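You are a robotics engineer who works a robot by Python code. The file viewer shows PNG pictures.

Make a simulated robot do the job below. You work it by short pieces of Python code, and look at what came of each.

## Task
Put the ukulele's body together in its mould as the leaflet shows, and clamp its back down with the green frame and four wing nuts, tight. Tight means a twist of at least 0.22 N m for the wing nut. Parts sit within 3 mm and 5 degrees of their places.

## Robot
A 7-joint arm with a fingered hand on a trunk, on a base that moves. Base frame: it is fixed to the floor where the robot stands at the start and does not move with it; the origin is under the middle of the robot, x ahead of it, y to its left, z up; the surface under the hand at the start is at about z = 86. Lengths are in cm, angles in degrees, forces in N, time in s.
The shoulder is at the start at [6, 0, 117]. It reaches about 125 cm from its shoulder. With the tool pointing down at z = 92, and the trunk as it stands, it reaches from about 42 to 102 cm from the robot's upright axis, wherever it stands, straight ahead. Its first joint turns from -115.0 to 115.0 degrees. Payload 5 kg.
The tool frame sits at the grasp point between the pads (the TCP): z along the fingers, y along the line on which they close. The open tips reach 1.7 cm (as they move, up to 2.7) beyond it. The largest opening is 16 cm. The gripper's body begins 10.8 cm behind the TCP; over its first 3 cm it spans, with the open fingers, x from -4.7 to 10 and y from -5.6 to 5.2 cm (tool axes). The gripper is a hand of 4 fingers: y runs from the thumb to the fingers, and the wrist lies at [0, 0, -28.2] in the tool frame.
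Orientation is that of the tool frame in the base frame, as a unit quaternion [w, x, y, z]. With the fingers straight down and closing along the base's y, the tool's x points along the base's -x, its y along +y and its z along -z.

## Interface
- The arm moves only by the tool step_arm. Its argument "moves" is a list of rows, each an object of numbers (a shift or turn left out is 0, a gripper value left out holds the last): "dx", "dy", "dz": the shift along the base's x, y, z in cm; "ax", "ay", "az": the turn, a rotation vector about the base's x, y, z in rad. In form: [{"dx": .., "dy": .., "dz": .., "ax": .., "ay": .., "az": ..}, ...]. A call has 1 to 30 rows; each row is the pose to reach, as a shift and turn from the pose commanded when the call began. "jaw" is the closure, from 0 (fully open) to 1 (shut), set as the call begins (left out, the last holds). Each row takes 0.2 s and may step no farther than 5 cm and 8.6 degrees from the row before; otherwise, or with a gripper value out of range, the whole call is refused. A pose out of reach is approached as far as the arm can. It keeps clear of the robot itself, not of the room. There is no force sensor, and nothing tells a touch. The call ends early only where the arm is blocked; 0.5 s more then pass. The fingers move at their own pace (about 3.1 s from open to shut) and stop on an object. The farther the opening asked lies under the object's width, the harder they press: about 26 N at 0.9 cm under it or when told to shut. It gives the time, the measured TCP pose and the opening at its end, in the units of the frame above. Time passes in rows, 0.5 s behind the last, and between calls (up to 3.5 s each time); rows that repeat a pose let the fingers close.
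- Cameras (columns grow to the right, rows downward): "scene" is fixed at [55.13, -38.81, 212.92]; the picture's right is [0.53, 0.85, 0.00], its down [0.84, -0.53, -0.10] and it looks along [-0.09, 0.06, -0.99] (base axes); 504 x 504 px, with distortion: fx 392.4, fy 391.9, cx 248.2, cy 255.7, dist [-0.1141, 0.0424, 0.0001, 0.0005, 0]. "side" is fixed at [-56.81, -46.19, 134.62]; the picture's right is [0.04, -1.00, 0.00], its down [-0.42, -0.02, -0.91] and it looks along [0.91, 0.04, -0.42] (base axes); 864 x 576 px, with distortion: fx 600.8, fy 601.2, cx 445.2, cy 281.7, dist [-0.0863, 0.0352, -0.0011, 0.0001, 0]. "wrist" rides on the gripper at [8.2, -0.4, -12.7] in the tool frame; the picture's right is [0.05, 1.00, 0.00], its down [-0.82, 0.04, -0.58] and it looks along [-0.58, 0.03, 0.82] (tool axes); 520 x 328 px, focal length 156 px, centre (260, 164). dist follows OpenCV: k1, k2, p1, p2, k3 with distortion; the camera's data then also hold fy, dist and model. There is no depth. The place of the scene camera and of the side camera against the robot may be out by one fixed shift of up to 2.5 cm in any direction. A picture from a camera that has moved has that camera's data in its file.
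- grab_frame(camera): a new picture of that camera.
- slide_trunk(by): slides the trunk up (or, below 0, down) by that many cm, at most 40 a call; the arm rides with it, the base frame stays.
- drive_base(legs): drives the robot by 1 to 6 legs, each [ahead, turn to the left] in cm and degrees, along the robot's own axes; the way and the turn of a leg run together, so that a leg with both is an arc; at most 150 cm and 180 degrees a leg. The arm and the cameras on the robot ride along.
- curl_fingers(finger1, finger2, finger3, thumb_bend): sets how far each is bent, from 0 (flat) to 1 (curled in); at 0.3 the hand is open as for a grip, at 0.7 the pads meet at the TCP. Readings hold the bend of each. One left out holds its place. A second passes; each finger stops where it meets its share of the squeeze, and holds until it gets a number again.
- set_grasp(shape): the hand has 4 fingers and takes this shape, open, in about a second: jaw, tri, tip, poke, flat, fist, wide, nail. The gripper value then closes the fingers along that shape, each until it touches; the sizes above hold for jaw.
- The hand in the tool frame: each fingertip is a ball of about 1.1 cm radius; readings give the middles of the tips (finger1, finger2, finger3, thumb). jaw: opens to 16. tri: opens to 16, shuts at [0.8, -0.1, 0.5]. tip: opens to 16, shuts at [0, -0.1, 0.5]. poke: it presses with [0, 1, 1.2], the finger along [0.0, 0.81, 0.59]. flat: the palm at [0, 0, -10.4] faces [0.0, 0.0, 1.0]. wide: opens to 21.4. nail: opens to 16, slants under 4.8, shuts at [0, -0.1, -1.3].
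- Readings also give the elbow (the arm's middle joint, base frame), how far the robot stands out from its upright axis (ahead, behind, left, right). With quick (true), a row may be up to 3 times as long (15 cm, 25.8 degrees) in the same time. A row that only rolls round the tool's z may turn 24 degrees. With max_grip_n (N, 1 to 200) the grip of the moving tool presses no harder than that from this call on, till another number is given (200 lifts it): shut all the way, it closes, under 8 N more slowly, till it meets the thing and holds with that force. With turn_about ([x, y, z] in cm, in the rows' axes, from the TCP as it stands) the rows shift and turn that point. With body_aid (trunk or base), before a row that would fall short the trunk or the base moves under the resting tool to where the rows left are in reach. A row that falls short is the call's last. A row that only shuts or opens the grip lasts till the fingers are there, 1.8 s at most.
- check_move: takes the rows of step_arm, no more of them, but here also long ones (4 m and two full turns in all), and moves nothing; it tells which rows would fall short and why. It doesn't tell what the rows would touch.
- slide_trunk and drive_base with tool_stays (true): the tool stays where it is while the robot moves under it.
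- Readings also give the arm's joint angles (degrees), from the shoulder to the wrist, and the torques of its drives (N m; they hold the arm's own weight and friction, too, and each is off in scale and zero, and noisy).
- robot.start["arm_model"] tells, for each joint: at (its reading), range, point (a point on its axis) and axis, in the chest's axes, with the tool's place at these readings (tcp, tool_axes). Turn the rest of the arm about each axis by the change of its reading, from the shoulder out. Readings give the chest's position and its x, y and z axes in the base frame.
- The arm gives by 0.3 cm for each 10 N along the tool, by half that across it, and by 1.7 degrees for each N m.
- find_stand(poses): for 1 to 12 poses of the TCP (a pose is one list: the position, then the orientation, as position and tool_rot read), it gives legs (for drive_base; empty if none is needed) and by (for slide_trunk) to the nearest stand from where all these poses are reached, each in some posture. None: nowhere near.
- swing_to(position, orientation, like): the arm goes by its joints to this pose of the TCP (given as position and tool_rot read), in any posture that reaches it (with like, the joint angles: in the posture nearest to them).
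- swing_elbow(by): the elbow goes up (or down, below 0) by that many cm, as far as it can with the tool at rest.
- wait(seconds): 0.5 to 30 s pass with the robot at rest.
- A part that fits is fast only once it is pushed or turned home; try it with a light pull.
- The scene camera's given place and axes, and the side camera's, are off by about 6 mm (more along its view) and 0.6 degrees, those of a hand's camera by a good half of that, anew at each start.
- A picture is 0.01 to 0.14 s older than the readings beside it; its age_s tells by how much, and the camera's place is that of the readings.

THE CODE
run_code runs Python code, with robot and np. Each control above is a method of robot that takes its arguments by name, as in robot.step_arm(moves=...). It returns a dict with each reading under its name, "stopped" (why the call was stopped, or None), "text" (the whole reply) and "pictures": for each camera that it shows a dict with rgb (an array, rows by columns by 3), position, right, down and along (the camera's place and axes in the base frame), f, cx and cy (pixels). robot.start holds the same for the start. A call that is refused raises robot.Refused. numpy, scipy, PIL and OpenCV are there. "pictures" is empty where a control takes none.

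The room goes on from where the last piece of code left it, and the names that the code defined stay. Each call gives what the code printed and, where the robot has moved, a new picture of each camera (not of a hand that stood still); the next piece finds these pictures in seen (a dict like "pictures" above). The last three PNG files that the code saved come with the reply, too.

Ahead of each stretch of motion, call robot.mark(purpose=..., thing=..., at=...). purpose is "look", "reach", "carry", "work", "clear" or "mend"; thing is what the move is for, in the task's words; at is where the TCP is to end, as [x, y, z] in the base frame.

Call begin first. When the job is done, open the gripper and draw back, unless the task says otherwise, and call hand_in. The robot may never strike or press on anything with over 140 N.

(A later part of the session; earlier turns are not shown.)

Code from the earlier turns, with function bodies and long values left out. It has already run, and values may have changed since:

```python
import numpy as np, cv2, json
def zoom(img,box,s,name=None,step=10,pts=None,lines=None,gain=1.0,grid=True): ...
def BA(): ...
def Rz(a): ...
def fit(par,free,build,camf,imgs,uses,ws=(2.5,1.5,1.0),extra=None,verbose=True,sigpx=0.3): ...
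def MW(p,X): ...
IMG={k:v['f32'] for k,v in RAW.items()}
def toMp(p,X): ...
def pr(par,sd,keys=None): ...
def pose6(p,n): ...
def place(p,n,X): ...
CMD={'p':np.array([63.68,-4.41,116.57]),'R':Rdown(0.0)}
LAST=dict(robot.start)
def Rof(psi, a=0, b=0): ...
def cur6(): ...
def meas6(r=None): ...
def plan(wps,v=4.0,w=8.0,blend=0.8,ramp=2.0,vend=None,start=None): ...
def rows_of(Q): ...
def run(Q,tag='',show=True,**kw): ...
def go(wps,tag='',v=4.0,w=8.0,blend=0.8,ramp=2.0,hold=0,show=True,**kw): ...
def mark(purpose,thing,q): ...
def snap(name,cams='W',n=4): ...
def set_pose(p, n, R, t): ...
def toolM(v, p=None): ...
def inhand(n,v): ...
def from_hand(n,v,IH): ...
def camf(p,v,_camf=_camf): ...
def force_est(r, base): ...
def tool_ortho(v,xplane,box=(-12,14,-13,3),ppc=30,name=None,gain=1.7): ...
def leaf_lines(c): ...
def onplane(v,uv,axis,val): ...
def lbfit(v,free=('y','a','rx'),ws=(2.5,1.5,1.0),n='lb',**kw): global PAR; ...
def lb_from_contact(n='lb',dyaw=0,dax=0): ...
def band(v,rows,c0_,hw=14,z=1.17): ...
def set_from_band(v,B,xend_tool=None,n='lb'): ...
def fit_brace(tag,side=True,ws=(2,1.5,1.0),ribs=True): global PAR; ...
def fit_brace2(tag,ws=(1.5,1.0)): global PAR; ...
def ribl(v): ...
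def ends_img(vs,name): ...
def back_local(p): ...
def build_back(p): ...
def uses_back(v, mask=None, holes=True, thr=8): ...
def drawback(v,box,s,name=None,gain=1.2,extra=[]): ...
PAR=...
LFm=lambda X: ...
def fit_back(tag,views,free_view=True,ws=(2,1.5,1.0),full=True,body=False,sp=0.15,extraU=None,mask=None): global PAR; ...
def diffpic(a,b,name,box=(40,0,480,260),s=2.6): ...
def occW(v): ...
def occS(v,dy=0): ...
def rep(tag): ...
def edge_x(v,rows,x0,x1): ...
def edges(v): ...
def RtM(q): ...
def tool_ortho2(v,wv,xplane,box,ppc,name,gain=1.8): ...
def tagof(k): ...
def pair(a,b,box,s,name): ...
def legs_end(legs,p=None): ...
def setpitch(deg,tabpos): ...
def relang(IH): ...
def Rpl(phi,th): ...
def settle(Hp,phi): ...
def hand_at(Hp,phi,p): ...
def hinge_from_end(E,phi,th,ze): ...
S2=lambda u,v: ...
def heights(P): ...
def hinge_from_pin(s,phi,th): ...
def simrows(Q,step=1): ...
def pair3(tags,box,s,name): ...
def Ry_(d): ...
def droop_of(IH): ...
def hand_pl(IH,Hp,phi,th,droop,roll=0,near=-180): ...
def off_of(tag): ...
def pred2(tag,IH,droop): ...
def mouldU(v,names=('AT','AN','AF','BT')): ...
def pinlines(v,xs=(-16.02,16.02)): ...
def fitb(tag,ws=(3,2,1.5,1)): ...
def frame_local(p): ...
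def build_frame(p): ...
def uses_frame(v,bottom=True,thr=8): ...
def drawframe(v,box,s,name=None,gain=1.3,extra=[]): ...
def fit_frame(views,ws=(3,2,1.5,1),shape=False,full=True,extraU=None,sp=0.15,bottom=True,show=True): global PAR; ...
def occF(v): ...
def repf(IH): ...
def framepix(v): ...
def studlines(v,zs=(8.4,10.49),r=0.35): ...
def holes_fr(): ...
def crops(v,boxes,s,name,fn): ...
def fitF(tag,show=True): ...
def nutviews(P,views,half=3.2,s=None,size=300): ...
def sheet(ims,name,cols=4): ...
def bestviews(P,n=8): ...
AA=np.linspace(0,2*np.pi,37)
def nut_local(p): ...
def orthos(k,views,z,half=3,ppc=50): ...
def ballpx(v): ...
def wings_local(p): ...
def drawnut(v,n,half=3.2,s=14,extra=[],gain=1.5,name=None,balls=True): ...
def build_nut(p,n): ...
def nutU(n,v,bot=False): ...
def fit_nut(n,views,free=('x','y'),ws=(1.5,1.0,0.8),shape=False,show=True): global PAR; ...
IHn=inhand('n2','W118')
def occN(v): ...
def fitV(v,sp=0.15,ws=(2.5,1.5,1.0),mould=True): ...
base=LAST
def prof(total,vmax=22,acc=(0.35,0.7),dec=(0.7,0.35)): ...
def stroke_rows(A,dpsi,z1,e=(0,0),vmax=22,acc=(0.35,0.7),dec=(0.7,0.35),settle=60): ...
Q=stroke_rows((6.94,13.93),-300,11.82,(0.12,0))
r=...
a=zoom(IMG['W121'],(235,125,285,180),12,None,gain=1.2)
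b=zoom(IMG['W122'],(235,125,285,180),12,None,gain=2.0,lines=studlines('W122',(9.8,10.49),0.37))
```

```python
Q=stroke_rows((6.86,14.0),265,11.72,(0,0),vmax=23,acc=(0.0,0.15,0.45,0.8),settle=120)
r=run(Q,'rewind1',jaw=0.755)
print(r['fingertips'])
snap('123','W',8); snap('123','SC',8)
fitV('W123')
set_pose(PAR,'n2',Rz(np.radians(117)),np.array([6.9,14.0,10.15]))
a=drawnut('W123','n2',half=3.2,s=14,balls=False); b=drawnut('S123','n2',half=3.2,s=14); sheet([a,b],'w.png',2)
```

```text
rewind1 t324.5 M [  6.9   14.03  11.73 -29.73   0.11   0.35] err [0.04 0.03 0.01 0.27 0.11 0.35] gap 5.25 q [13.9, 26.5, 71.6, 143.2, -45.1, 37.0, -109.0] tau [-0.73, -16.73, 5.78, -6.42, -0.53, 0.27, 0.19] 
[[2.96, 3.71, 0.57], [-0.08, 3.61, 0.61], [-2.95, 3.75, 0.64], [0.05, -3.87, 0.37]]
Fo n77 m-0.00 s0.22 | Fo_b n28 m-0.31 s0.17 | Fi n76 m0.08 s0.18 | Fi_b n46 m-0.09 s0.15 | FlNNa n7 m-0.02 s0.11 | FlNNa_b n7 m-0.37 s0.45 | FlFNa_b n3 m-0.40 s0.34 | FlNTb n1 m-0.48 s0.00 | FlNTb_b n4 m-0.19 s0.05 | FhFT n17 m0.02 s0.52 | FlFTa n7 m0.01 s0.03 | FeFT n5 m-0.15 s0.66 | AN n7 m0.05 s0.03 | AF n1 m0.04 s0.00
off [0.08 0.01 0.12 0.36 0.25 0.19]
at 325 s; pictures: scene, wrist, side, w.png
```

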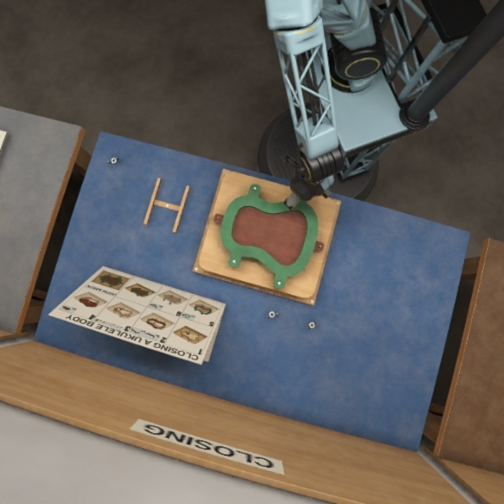

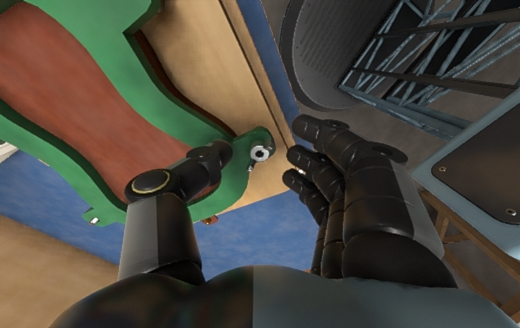

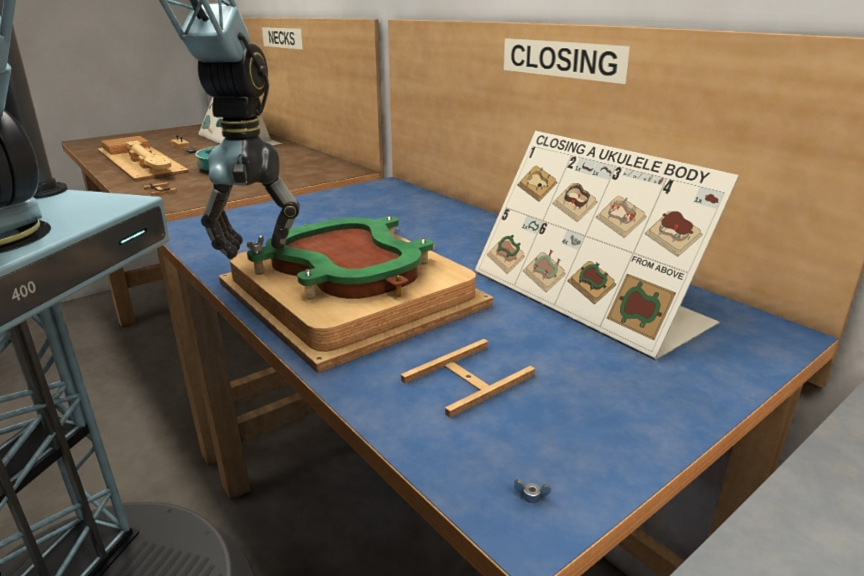

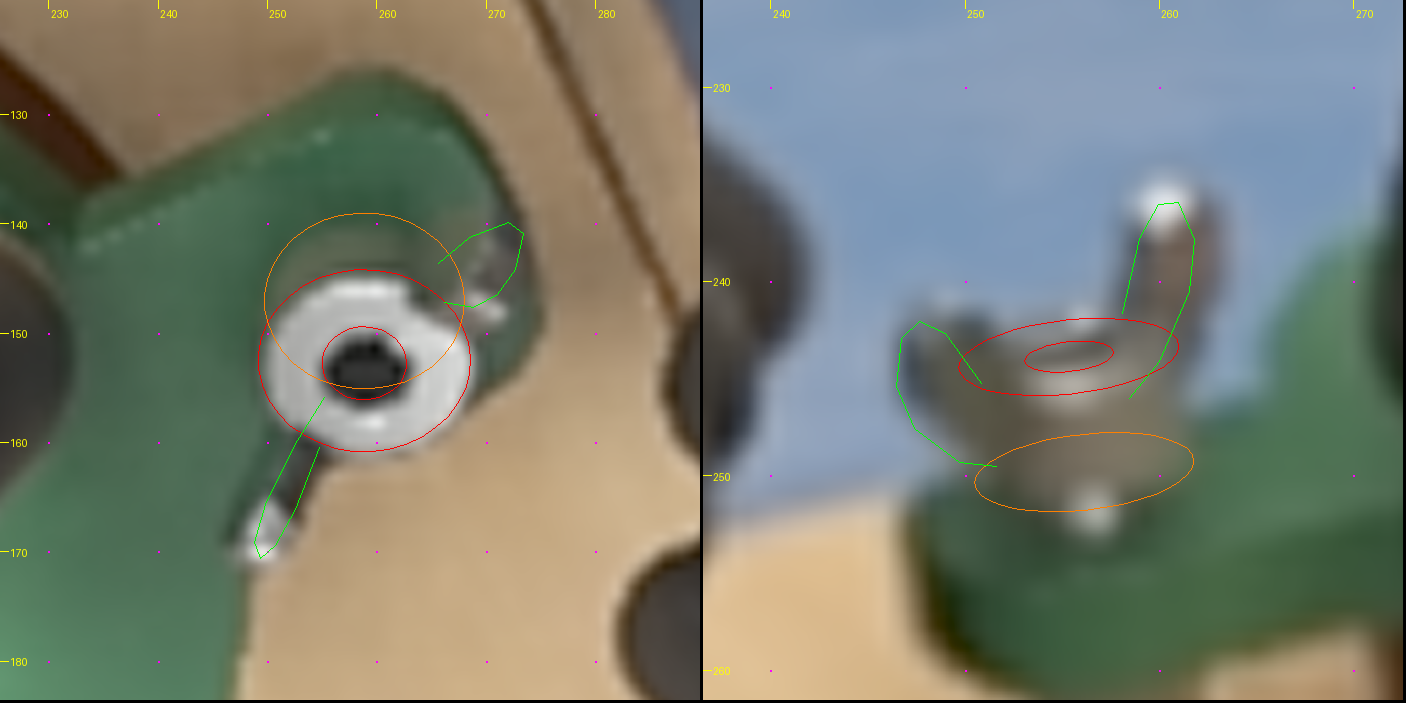

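```python
def nutU2(n,v):
    c=camf(PAR,v); R_,t_=pose6(PAR,n); o=R_.T@(toMp(PAR,c.p)-t_); az=np.arctan2(o[1],o[0])
    near=np.cos(AA-az)>0.3; nw=np.abs(np.sin(AA))>0.35
    return [(n+'top',v,nw.copy(),dict(thr=5)),(n+'hole',v,None,dict(thr=6)),(n+'bot',v,near&nw,dict(thr=4))]
P0=dict(PAR)
PAR,sd,me=fit(PAR,{'n1x':(PAR['n1x'],.3),'n1y':(PAR['n1y'],.3),'nH':(1.1,.2),'nR':(0.955,.05)},lambda p:build_nut(p,'n1'),camf,IMG,nutU2('n1','S123')+nutU2('n1','C123')[:2],ws=(1.5,1,0.8)); pr(PAR,sd)
a=drawnut('S123','n1',half=2.6,s=14)
nH1,nR1=PAR['nH'],PAR['nR']; PAR['nR']=0.955
PAR,sd,me=fit(PAR,{'n2x':(6.9,.2),'n2y':(14,.2),'n2z':(10.25,.3)},lambda p:build_nut(p,'n2'),camf,IMG,nutU2('n2','S123')+nutU2('n2','W123'),ws=(1.5,1,0.8)); pr(PAR,sd)
b=drawnut('W123','n2',half=2.6,s=14,balls=False,gain=1.6); c_=drawnut('S123','n2',half=2.6,s=14); sheet([a,b,c_],'w.png',3)
```

```text
n1top/S123 n26 m-0.12 s0.18 | n1hole/S123 n37 m0.12 s0.07 | n1bot/S123 n13 m0.16 s0.08 | n1top/C123 n26 m-0.04 s0.12 | n1hole/C123 n37 m0.13 s0.06 | 
{'n1x': (-56.329, 0.009), 'n1y': (10.816, 0.01), 'nH': (1.066, 0.012), 'nR': (0.962, 0.008)}
n2top/S123 n21 m-0.03 s0.74 | n2hole/S123 n34 m-0.08 s0.11 | n2bot/S123 n8 m0.22 s0.12 | n2top/W123 n23 m0.32 s0.43 | n2hole/W123 n37 m-0.15 s0.24 | n2bot/W123 n9 m0.06 s0.29 | 
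{'n2x': (7.005, 0.011), 'n2y': (13.957, 0.008), 'n2z': (10.182, 0.013)}
at 325 s; pictures: none, as the robot has not moved
```

```python
sheet([a,b,c_],'w2.png',3); print(a.size,b.size,c_.size)
```

```text
(700, 700) (700, 700) (700, 700)
at 325 s; pictures: none, as the robot has not moved
```

```python
sheet([x.resize((520,520)) for x in (a,b,c_)],'w3.png',3)
```

```text
at 325 s; pictures: w3.png
```

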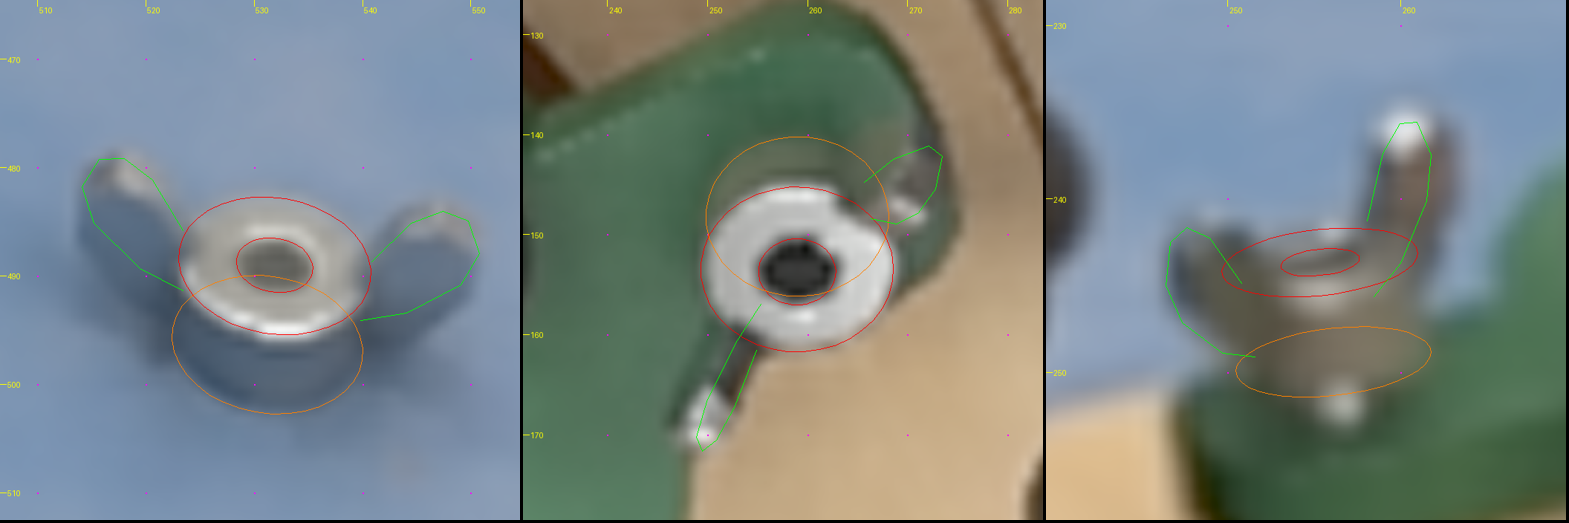

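```python
A=(6.92,13.96)
Q=stroke_rows(A,-300,11.48,(0,0),vmax=23,acc=(0,0,0,0,0.35,0.7),settle=30)
Q[:4,:2]=np.linspace(cur6()[:2],A,5)[1:]; Q[4:,:2]=A
r=run(Q,'turn2',jaw=0.945,max_grip_n=20)
print(r['fingertips'],r['bend'])
snap('124','W',8); snap('124','SC',6)
fitV('W124')
set_pose(PAR,'n2',Rz(np.radians(117-300)),np.array([6.99,13.95,9.95]))
a=drawnut('W124','n2',half=3.2,s=14,balls=False,gain=1.8); b=drawnut('S124','n2',half=3.2,s=14); sheet([a,b],'w.png',2)
```

```text
turn2 t330.5 M [   6.93   14.1    11.69 -330.26    0.11   -0.01] err [ 0.01  0.14  0.21 -0.26  0.11 -0.01] gap 1.36 q [-46.6, 10.6, 2.8, 143.1, -1.1, 26.5, 147.4] tau [-0.67, -17.04, 0.92, -6.15, -0.72, 0.28, 0.4] 
[[3.01, 1.43, 0.54], [0.0, 1.93, 0.6], [-2.97, 1.39, 0.42], [0.06, -1.84, 0.4]] [0.68, 0.66, 0.69, 0.66]
Fo n33 m0.04 s0.23 | Fi n60 m0.04 s0.17 | Fi_b n43 m0.00 s0.21 | FlNTb n1 m-0.57 s0.00 | FlNTb_b n2 m-0.46 s0.07 | AT n9 m-0.64 s0.08 | AN n8 m0.03 s0.08
off [ 0.23 -0.05  0.2  -0.16  0.11  0.25]
at 330 s; pictures: scene, wrist, side, w.png
```

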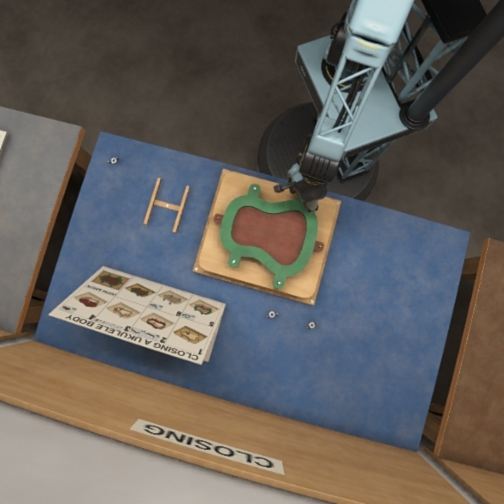

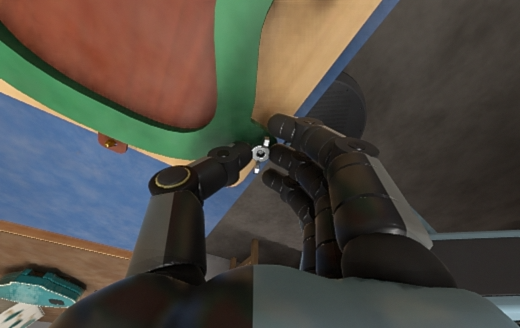

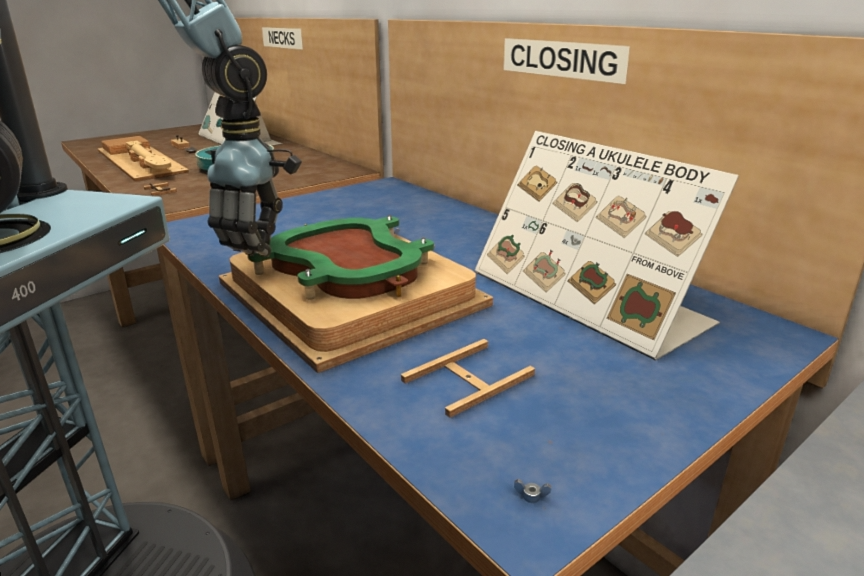

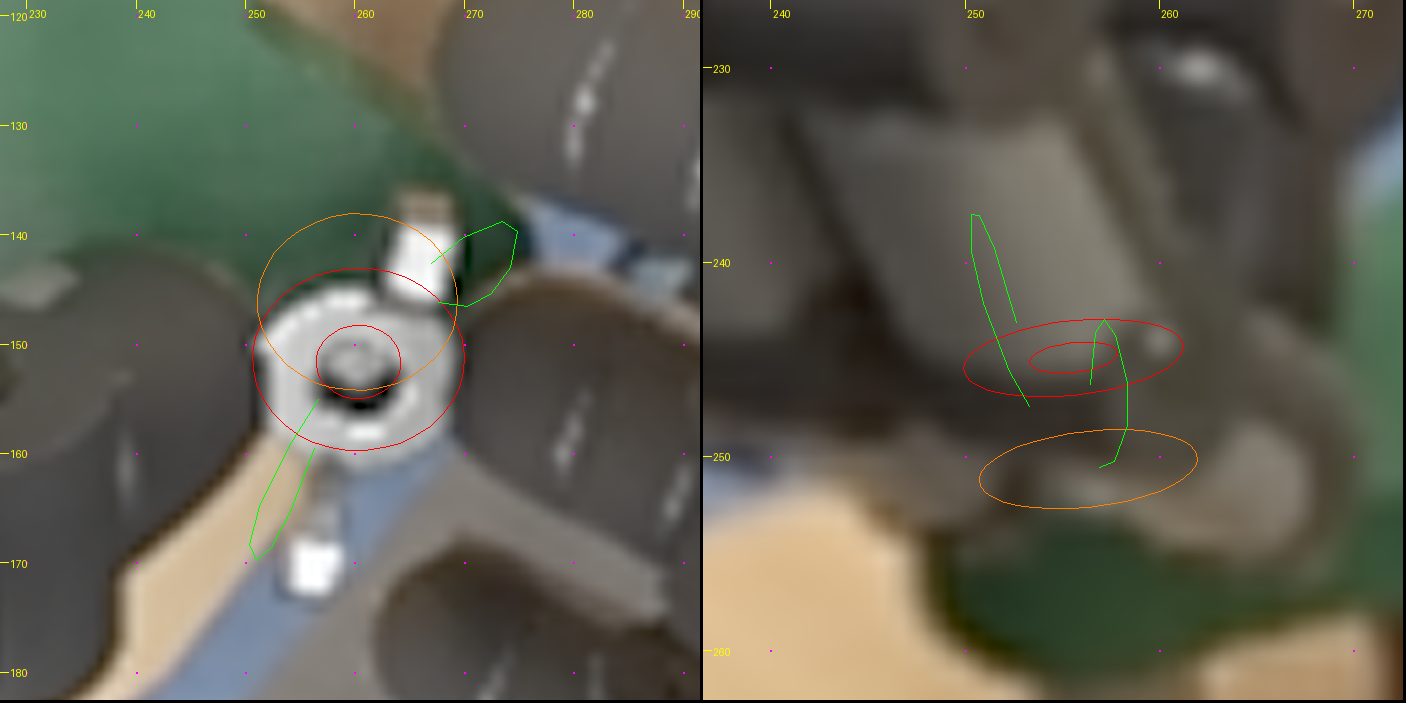

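```python
Q=stroke_rows(A,350,11.6,(0,0),vmax=23.5,acc=(0.0,0.1,0.4,0.75),settle=120)
r=run(Q,'rewind2',jaw=0.755)
snap('125','W',8); snap('125','SC',8)
fitV('W125')
set_pose(PAR,'n2',Rz(np.radians(12)),np.array([6.99,13.95,10.0]))
a=drawnut('W125','n2',half=3.2,s=14,balls=False,gain=1.8); b=drawnut('S125','n2',half=3.2,s=14); sheet([a,b],'w.png',2)
```

```text
t: 334.6
position: [36.09, -7.05, 97.69]
tool_rot: [-0.002, 0.989, -0.147, -0.023]
finger_gap: 5.4
shape: wide
bend: [0.6, 0.56, 0.56, 0.56]
fingertips: [[3.06, 3.31, 0.51], [0.06, 3.86, 0.66], [-2.93, 3.83, 0.57], [-0.06, -4.02, 0.43]]
joint angles: [-28.5, 10.5, 21.3, 144.5, -11.5, 28.2, 65.0]
joint torques: [0.56, -17.85, 0.47, -5.35, -0.7, 0.79, 0.64]
elbow: [20.3, 9.87, 165.65]
joints allow a turn about the tool's z of: [120.0, -290.0]
trunk travel left (down, up): [-52.6, 46.4]
robot x, y, heading: [16.5, 27.56, -101.9]
stands out: [38.5, 31.0, 37.7, 35.0]
chest position: [16.48, 27.9, 117.07]
chest axes: [[-0.2016, -0.9795, -0.0001], [0.9795, -0.2016, -0.0006], [0.0006, -0.0002, 1.0]]
stopped in row 9: the arm was blocked; the commanded pose is now the measured one
rewind2 t334.6 M [   5.88   16.03   11.63 -238.46    2.17    1.52] err [0. 0. 0. 0. 0. 0.] gap 5.4 q [-28.5, 10.5, 21.3, 144.5, -11.5, 28.2, 65.0] tau [0.56, -17.85, 0.47, -5.35, -0.7, 0.79, 0.64] STOP stopped in row 9: the arm was blocked; the commanded pose is now the measured one
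Traceback (most recent call last):
  File "code229", line 2, in <module>
    r=run(Q,'rewind2',jaw=0.755)
  File "code15", line 52, in run
    print(r['text']); CMD.update(p=np.array(r['position']),R=quat2R(r['tool_rot'])); note_read(r,tag); raise RuntimeError('stopped')
                                                                                                       ^^^^^^^^^^^^^^^^^^^^^^^^^^^^^
RuntimeError: stopped
at 335 s; pictures: scene, wrist, side
```

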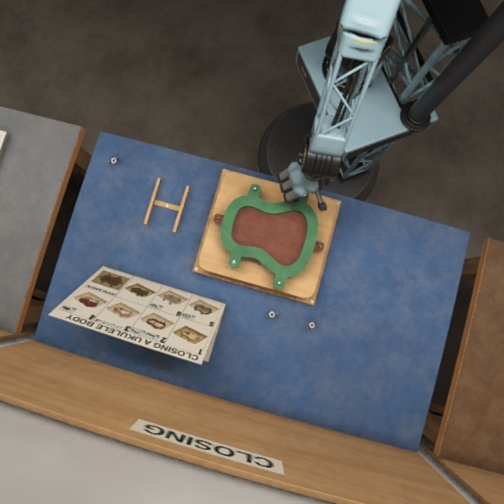

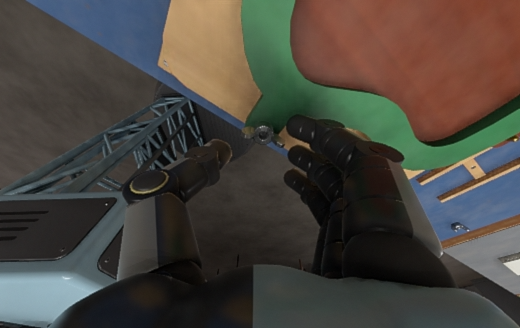

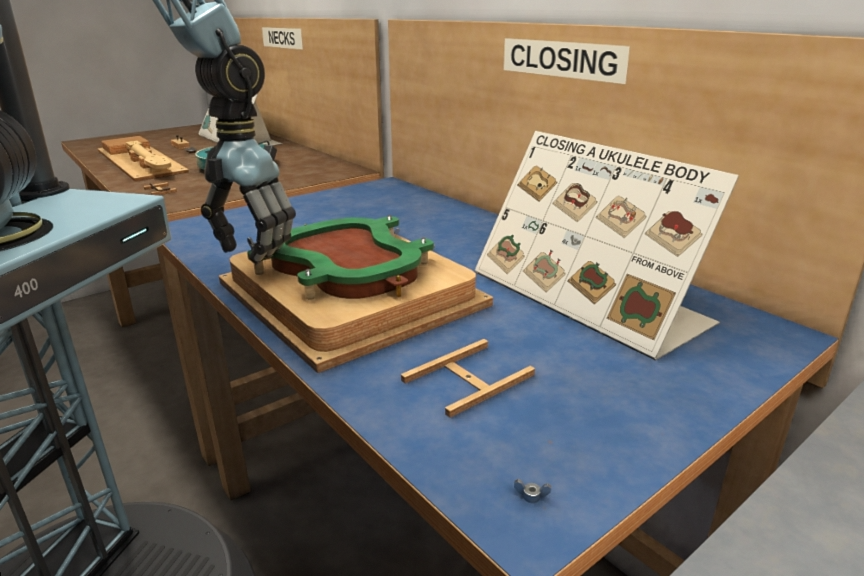

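```python
CMD['psi']=-238.46
print(cur6())
snap('125','W',8); snap('125','SC',8)
fitV('W125',sp=0.25)
set_pose(PAR,'n2',Rz(np.radians(12)),np.array([6.99,13.95,10.0]))
drawnut('W125','n2',half=7,s=18,balls=True,gain=1.8,name='w.png')
drawframe('S125',(205,190,455,310),5,gain=1.5,extra=studlines('S125',(9.8,10.49),0.37)).save('s.png')
Rt,tt=toolM('W125'); print([(Rt@np.array(f)+tt).round(2) for f in LAST['fingertips']])
```

```text
[   5.88    16.029   11.628 -238.461    2.166    1.518]
Fo n28 m-0.08 s0.39 | Fi n54 m0.08 s0.21 | Fi_b n24 m-0.03 s0.18 | AT n1 m-0.15 s0.00 | AN n6 m0.21 s0.05 | BT n3 m0.08 s0.04
off [ 0.19 -0.14 -0.   -0.02 -0.27  0.2 ]
[array([ 4.83, 11.57, 11.01]), array([ 2.79, 13.84, 10.99]), array([ 1.26, 16.4 , 11.22]), array([ 9.46, 18.06, 11.16])]
at 335 s; pictures: w.png, s.png
```

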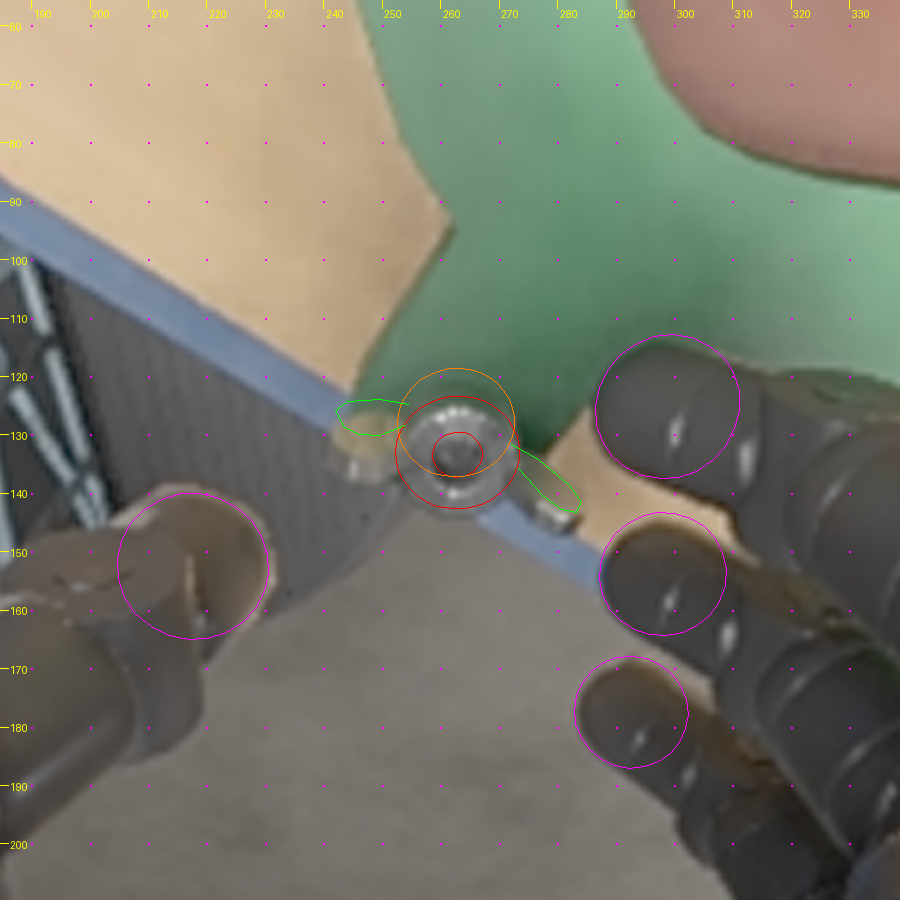

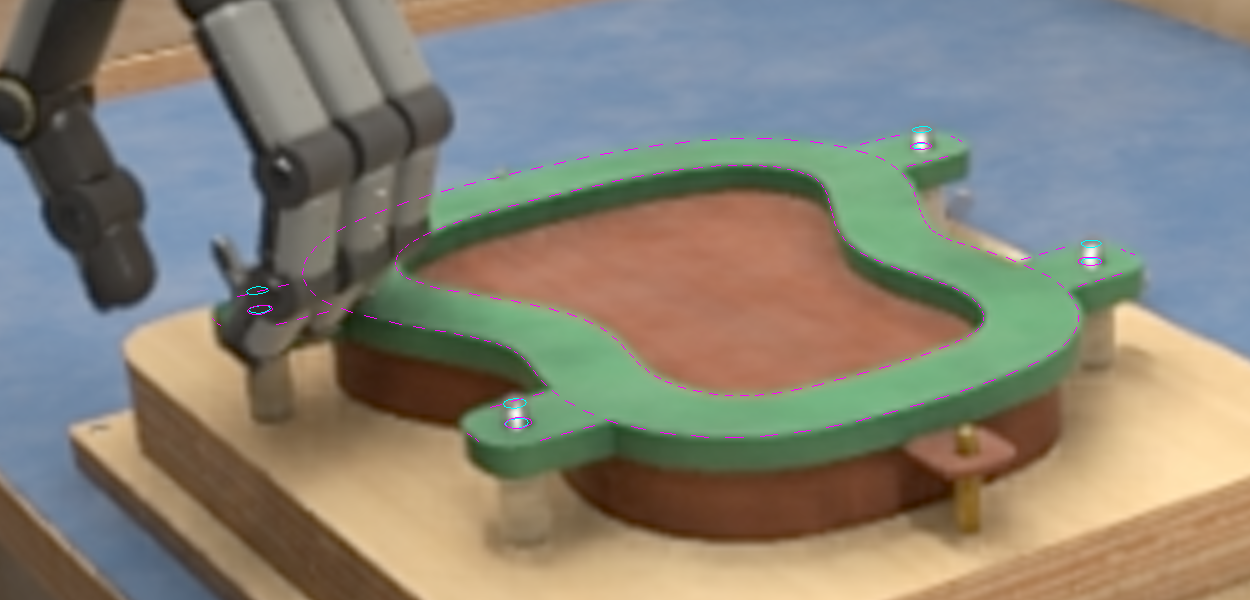

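```python
mark('mend','wing nut',[A[0],A[1],12.0])
Q1=plan([[5.9,16.05,12.25,-239,1.8,1.3],[A[0],A[1],12.2,-236,0,0]],v=0.9,w=2,blend=0.4,ramp=1.5)
s=prof(256,23.5); Q2=np.array([Q1[-1]]*len(s)); Q2[:,3]+=s; Q2[:,2]=np.linspace(12.2,11.95,len(s))
print(Q1.round(2))
r=run(np.vstack([Q1,Q2]),'rewind2b')
print(r['fingertips'])
snap('126','W',8); snap('126','SC',8)
fitV('W126')
a=drawnut('W126','n2',half=3.2,s=14,balls=False,gain=1.8); b=drawnut('S126','n2',half=3.2,s=14); sheet([a,b],'w.png',2)
```

```text
[[   5.9    16.01   11.88 -238.64    1.99    1.41]
 [   6.16   15.52   12.23 -238.24    1.35    0.98]
 [   6.5    14.83   12.22 -237.25    0.75    0.54]
 [   6.81   14.19   12.21 -236.33    0.2     0.14]
 [   6.92   13.96   12.2  -236.      0.      0.  ]]
rewind2b t338.7 M [ 6.83 14.18 11.81 21.38 -0.52  0.33] err [-0.09  0.22 -0.14  1.38 -0.52  0.33] gap 5.55 q [18.7, 35.4, 80.0, 143.5, -55.5, 44.4, -149.8] tau [-0.94, -18.79, 8.22, -6.42, -0.73, 0.43, 0.23] 
[[3.02, 3.88, 0.72], [0.06, 3.86, 0.66], [-2.93, 3.83, 0.57], [-0.06, -4.02, 0.43]]
Fo n29 m0.05 s0.27 | Fo_b n4 m0.20 s0.31 | Fi n67 m0.04 s0.16 | Fi_b n48 m0.00 s0.14 | FlNTb n2 m-0.16 s0.10 | FlNTb_b n2 m-0.19 s0.12 | AT n7 m-0.19 s0.14 | AN n7 m0.26 s0.03
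off [-0.07  0.15 -0.21  1.7  -0.61  0.43]
at 339 s; pictures: scene, wrist, side, w.png
```

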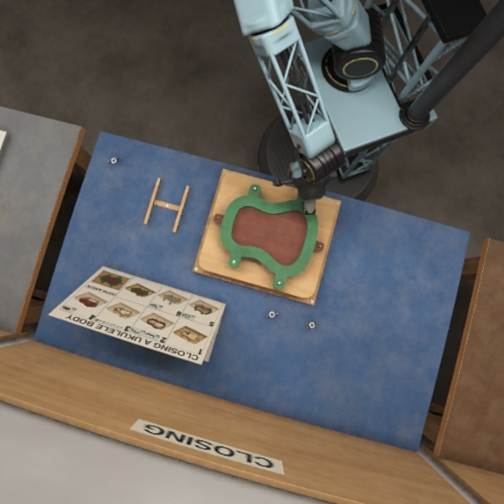

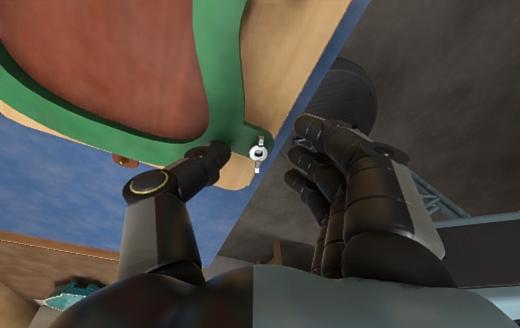

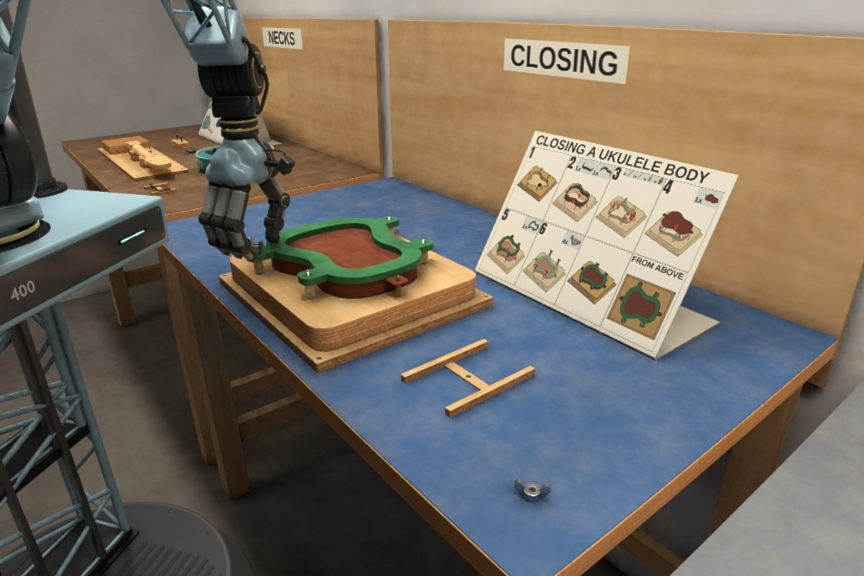

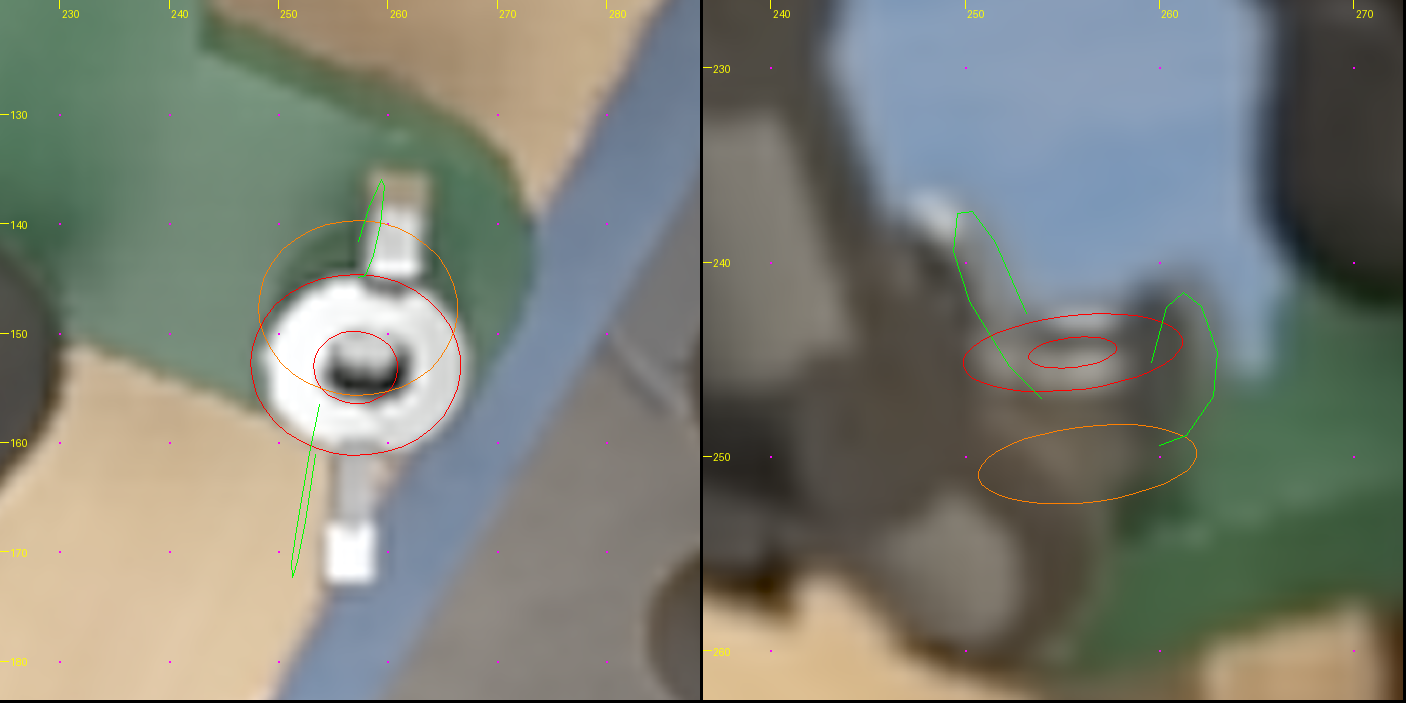

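```python
q=meas6()-np.array([0.04,0.08,0.04,0.2,0.03,0.15]); CMD.update(p=MW(PAR,q[:3]),R=Rof(*q[3:]),psi=q[3]); print(cur6().round(2))
def turn_rows(A,dpsi,z0,z1,nclose=4,vmax=23,dec=(0.7,0.35)):
    c=cur6(); Q0=np.linspace(c,np.r_[A,z0,c[3],0,0],nclose+1)[1:] if nclose else np.zeros((0,6))
    s=prof(dpsi,vmax,dec=dec); Q=np.array([np.r_[A,z0,c[3],0,0]]*len(s)); Q[:,3]+=s; Q[:,2]+=(z1-z0)*s/dpsi
    return np.vstack([Q0,Q])
A=(6.91,13.95)
Q=turn_rows(A,-270,11.92,11.88)
mark('work','wing nut',Q[-1])
r=run(Q,'turn3',jaw=0.94,max_grip_n=20)
print(r['fingertips'],r['bend'])
snap('127','W',8); snap('127','SC',6)
fitV('W127')
set_pose(PAR,'n2',Rz(np.radians(15.5-270)),np.array([6.99,13.95,9.88]))
a=drawnut('W127','n2',half=3.2,s=14,balls=False,gain=1.8); b=drawnut('S127','n2',half=3.2,s=14); sheet([a,b],'w.png',2)
```

```text
[ 6.79 14.1  11.77 21.18 -0.55  0.18]
turn3 t342.9 M [   6.95   14.17   11.96 -249.32    0.09    0.06] err [ 0.04  0.22  0.08 -0.5   0.09  0.06] gap 1.56 q [-31.7, 10.7, 18.6, 143.1, -7.5, 27.1, 72.7] tau [0.83, -17.19, 1.0, -8.78, -1.16, -0.7, 0.17] 
[[2.96, 1.5, 0.52], [-0.01, 1.77, 0.46], [-2.99, 1.49, 0.59], [0.04, -1.92, 0.29]] [0.68, 0.67, 0.68, 0.66]
Fo n33 m-0.17 s0.34 | Fi n52 m0.09 s0.17 | Fi_b n32 m0.01 s0.18 | AT n7 m0.19 s0.12 | AN n5 m0.35 s0.05 | BT n7 m-0.75 s0.13
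off [ 0.01  0.14  0.22 -0.53 -0.1  -0.05]
at 343 s; pictures: scene, wrist, side, w.png
```

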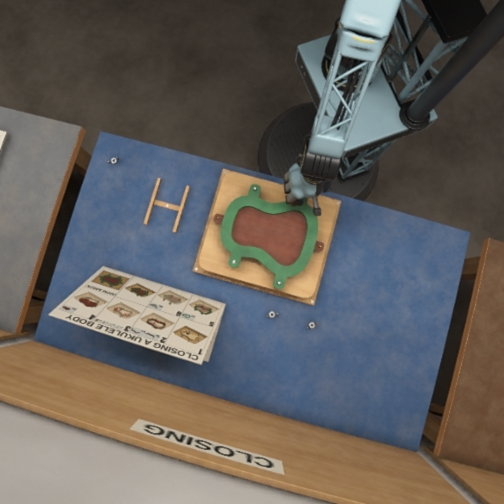

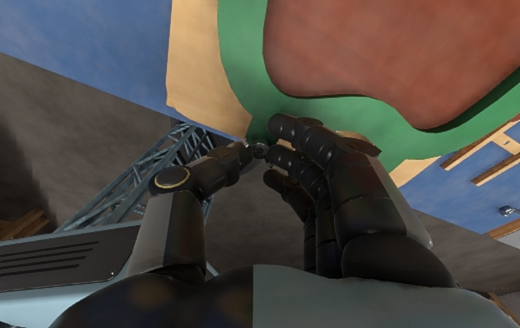

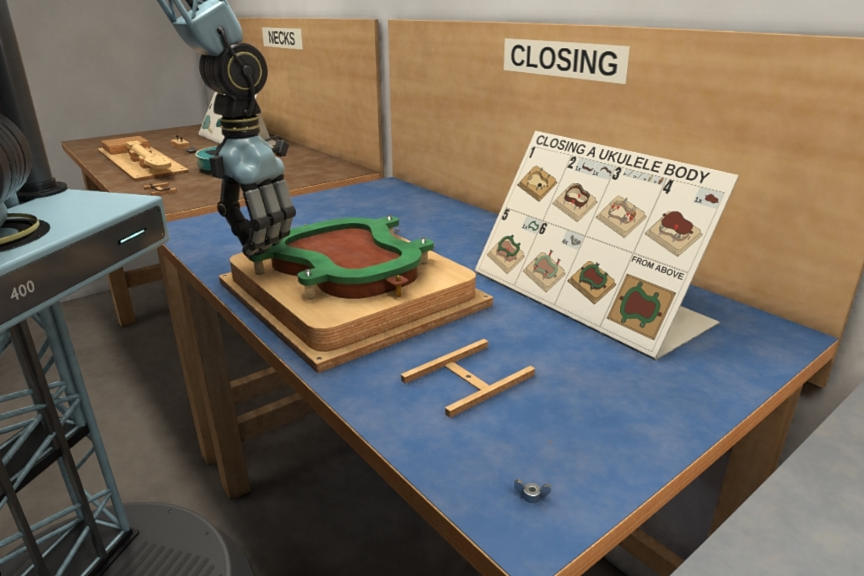

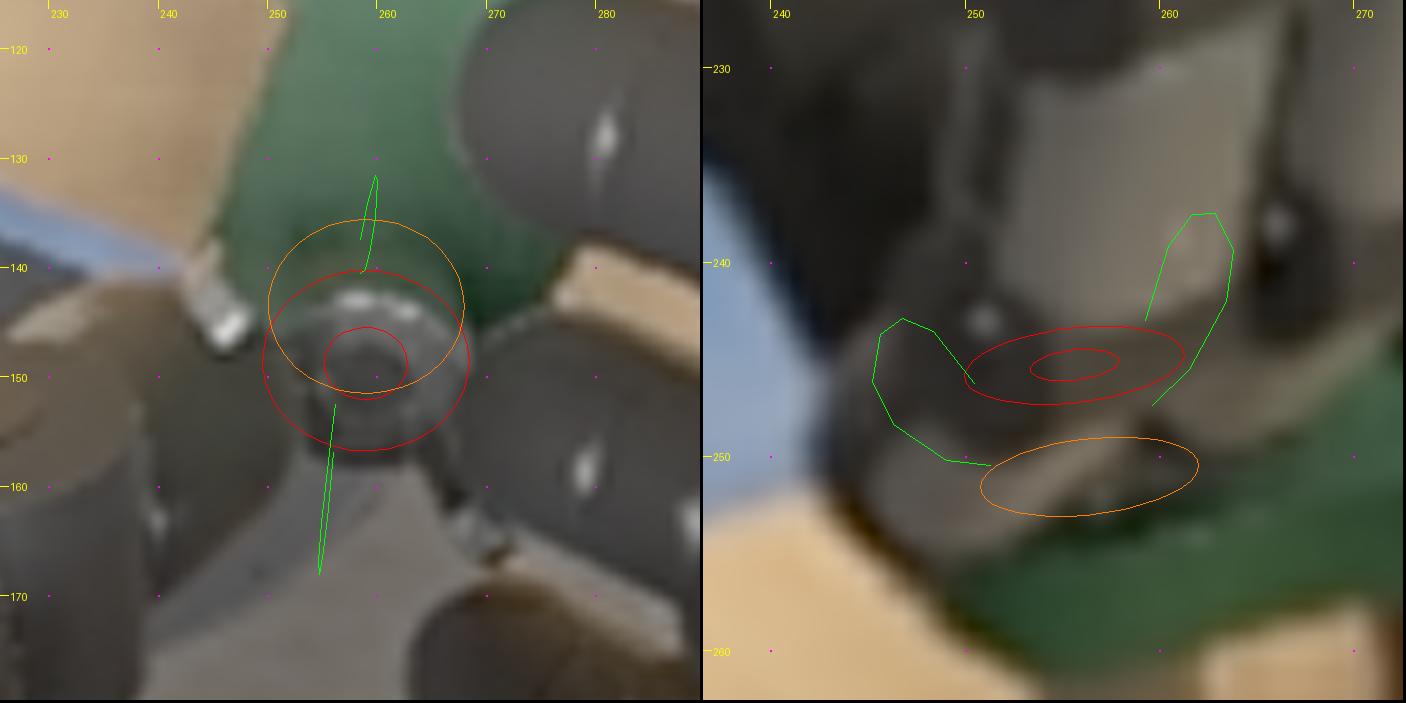

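```python
def creep(dpsi,n,A=None,lim=0.48,tag='step'):
    for i in range(n):
        c=cur6(); s=np.array([0.5,1.0])*dpsi if abs(dpsi)>12 else np.array([dpsi]); Q=np.array([c]*len(s)); Q[:,3]+=s
        if A is not None: Q[:,:2]=c[:2]+np.outer(s/dpsi,np.array(A)-c[:2])
        r=run(Q,tag,show=False); print('psi %.1f err'%cur6()[3],(meas6()-cur6()).round(2),'j7',r['joint angles'][6],'tau',r['joint torques'],'gap',r['finger_gap'],r['fingertips'][1],r['fingertips'][3])
        if r['joint torques'][6]>lim: return True
    return False
creep(-24,4,A=(6.9,13.87))
snap('128','W',8); snap('128','SC',6)
fitV('W128')
set_pose(PAR,'n2',Rz(np.radians(cur6()[3]+45)),np.array([6.99,13.95,9.88]))
a=drawnut('W128','n2',half=3.2,s=14,balls=False,gain=1.8); b=drawnut('S128','n2',half=3.2,s=14); sheet([a,b],'w.png',2)
```

```text
psi -272.8 err [ 0.1   0.31  0.1  -0.17  0.3  -0.12] j7 94.3 tau [0.14, -17.05, 0.44, -8.0, -1.02, 0.1, 0.24] gap 1.45 [0.01, 1.66, 0.6] [0.05, -1.81, 0.26]
psi -296.8 err [ 0.03  0.15  0.16 -0.35  0.    0.  ] j7 116.7 tau [-0.49, -16.3, -0.09, -8.1, -1.07, -0.26, 0.21] gap 1.46 [0.04, 1.84, 0.6] [0.05, -1.81, 0.26]
psi -320.8 err [ 0.03  0.12  0.14  0.1  -0.12 -0.11] j7 138.2 tau [-0.48, -16.95, 0.17, -8.42, -1.13, -0.13, 0.3] gap 1.49 [0.04, 1.84, 0.6] [0.05, -1.81, 0.26]
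psi -344.8 err [ 0.07  0.11  0.1  -0.27  0.16  0.2 ] j7 161.5 tau [-0.34, -17.81, -0.89, -7.78, -0.91, -0.19, 0.06] gap 1.46 [0.04, 1.84, 0.6] [0.05, -1.81, 0.26]
Fo n30 m-0.02 s0.21 | Fo_b n6 m0.06 s0.56 | Fi n73 m0.03 s0.16 | Fi_b n63 m-0.02 s0.18 | FlNTb_b n2 m-0.23 s0.11 | AN n7 m0.13 s0.17 | AF n1 m0.79 s0.00
off [ 0.01  0.08  0.15 -0.09  0.26  0.17]
at 346 s; pictures: scene, wrist, side, w.png
```

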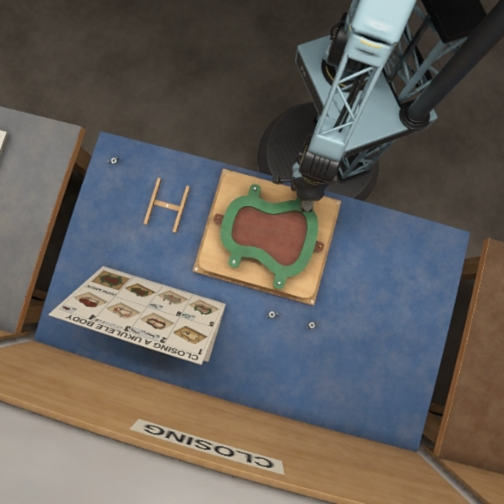

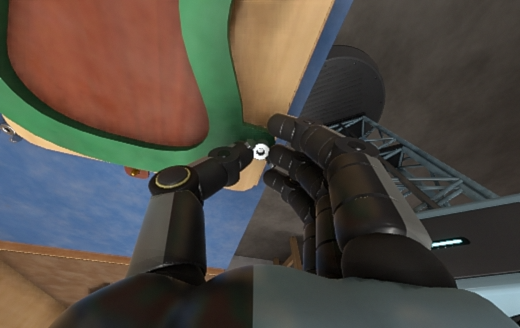

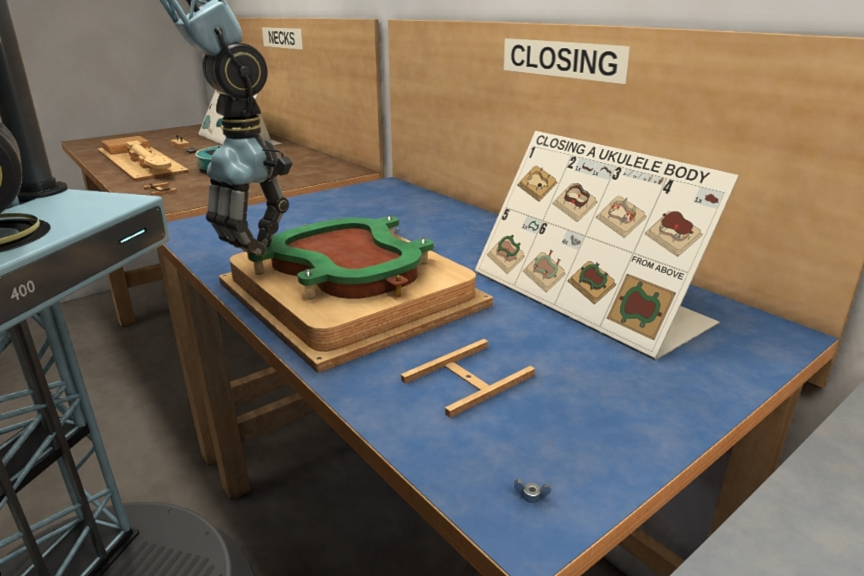

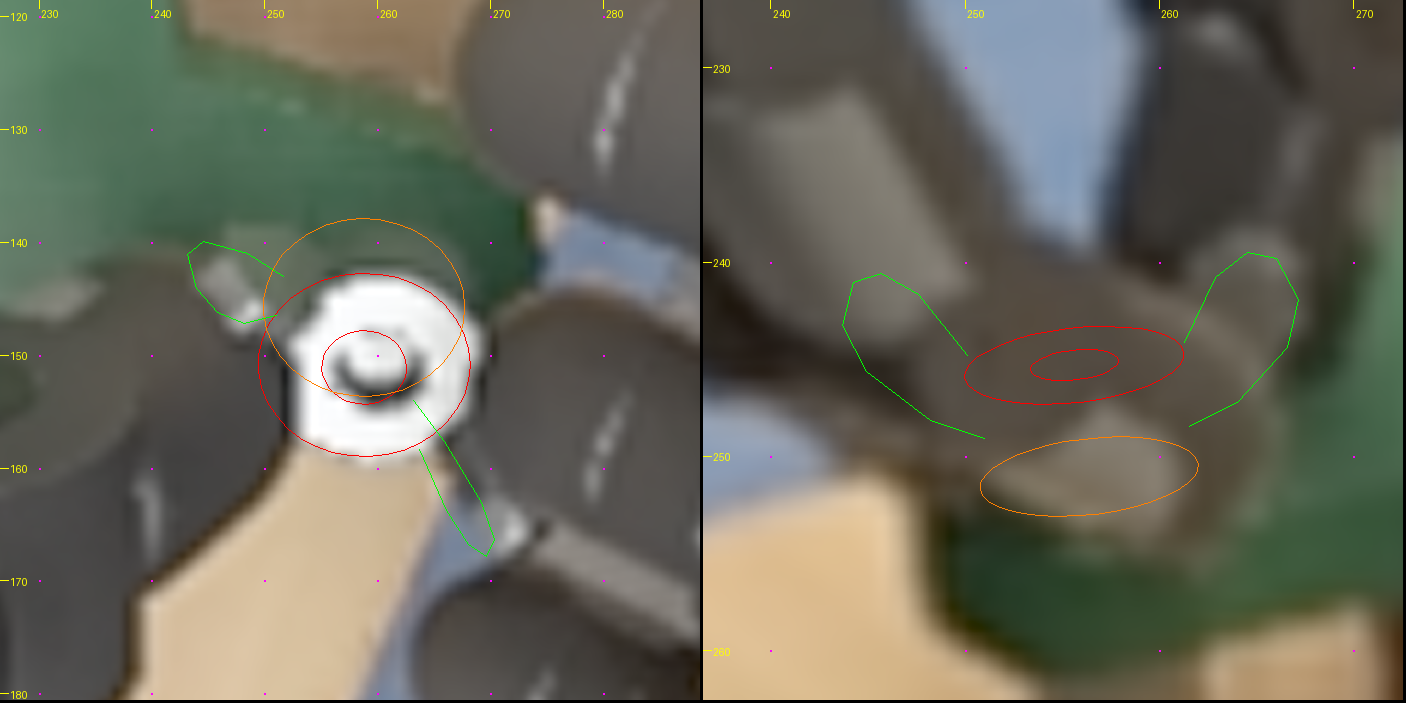

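```python
A=(6.92,13.9)
def rewind_rows(A,dpsi,z1,zm=None):
    Q=stroke_rows(A,dpsi,z1,(0,0),vmax=23.5,acc=(0.0,0.1,0.4,0.75),settle=120)
    if zm is not None: Q[:,2]=np.interp(np.arange(len(Q)),[-1,2,len(Q)-4,len(Q)-1],[cur6()[2],zm,zm,z1])
    return Q
r=run(rewind_rows(A,370,11.92,12.05),'rewind3',jaw=0.755)
snap('129','W',8); snap('129','SC',10)
fitV('W129')
set_pose(PAR,'n2',Rz(np.radians(61)),np.array([6.99,13.95,9.88]))
a=drawnut('W129','n2',half=3.2,s=14,balls=False,gain=1.8); b=drawnut('S129','n2',half=3.2,s=14); sheet([a,b],'w.png',2)
sheet([zoom(IMG[v],(243,232,269,258),20,None,gain=1.6,step=5) for v in('S123','S126','S129')],'s.png',3)
```

```text
rewind3 t352.3 M [ 6.8  14.01 12.01 25.29  0.24  0.08] err [-0.12  0.11  0.09  0.11  0.24  0.08] gap 5.16 q [18.1, 35.3, 79.4, 142.9, -54.2, 44.6, -155.0] tau [-0.89, -18.4, 8.11, -6.84, -0.65, 0.37, 0.15] 
Fo n28 m0.02 s0.20 | Fi n63 m0.02 s0.16 | Fi_b n45 m-0.05 s0.15 | FlNTb n1 m-0.41 s0.00 | FlNTb_b n2 m-0.30 s0.06 | AT n10 m-0.04 s0.11 | AN n7 m0.08 s0.10
off [-0.03  0.06  0.05  0.33  0.15  0.25]
at 352 s; pictures: scene, wrist, side, w.png, s.png
```

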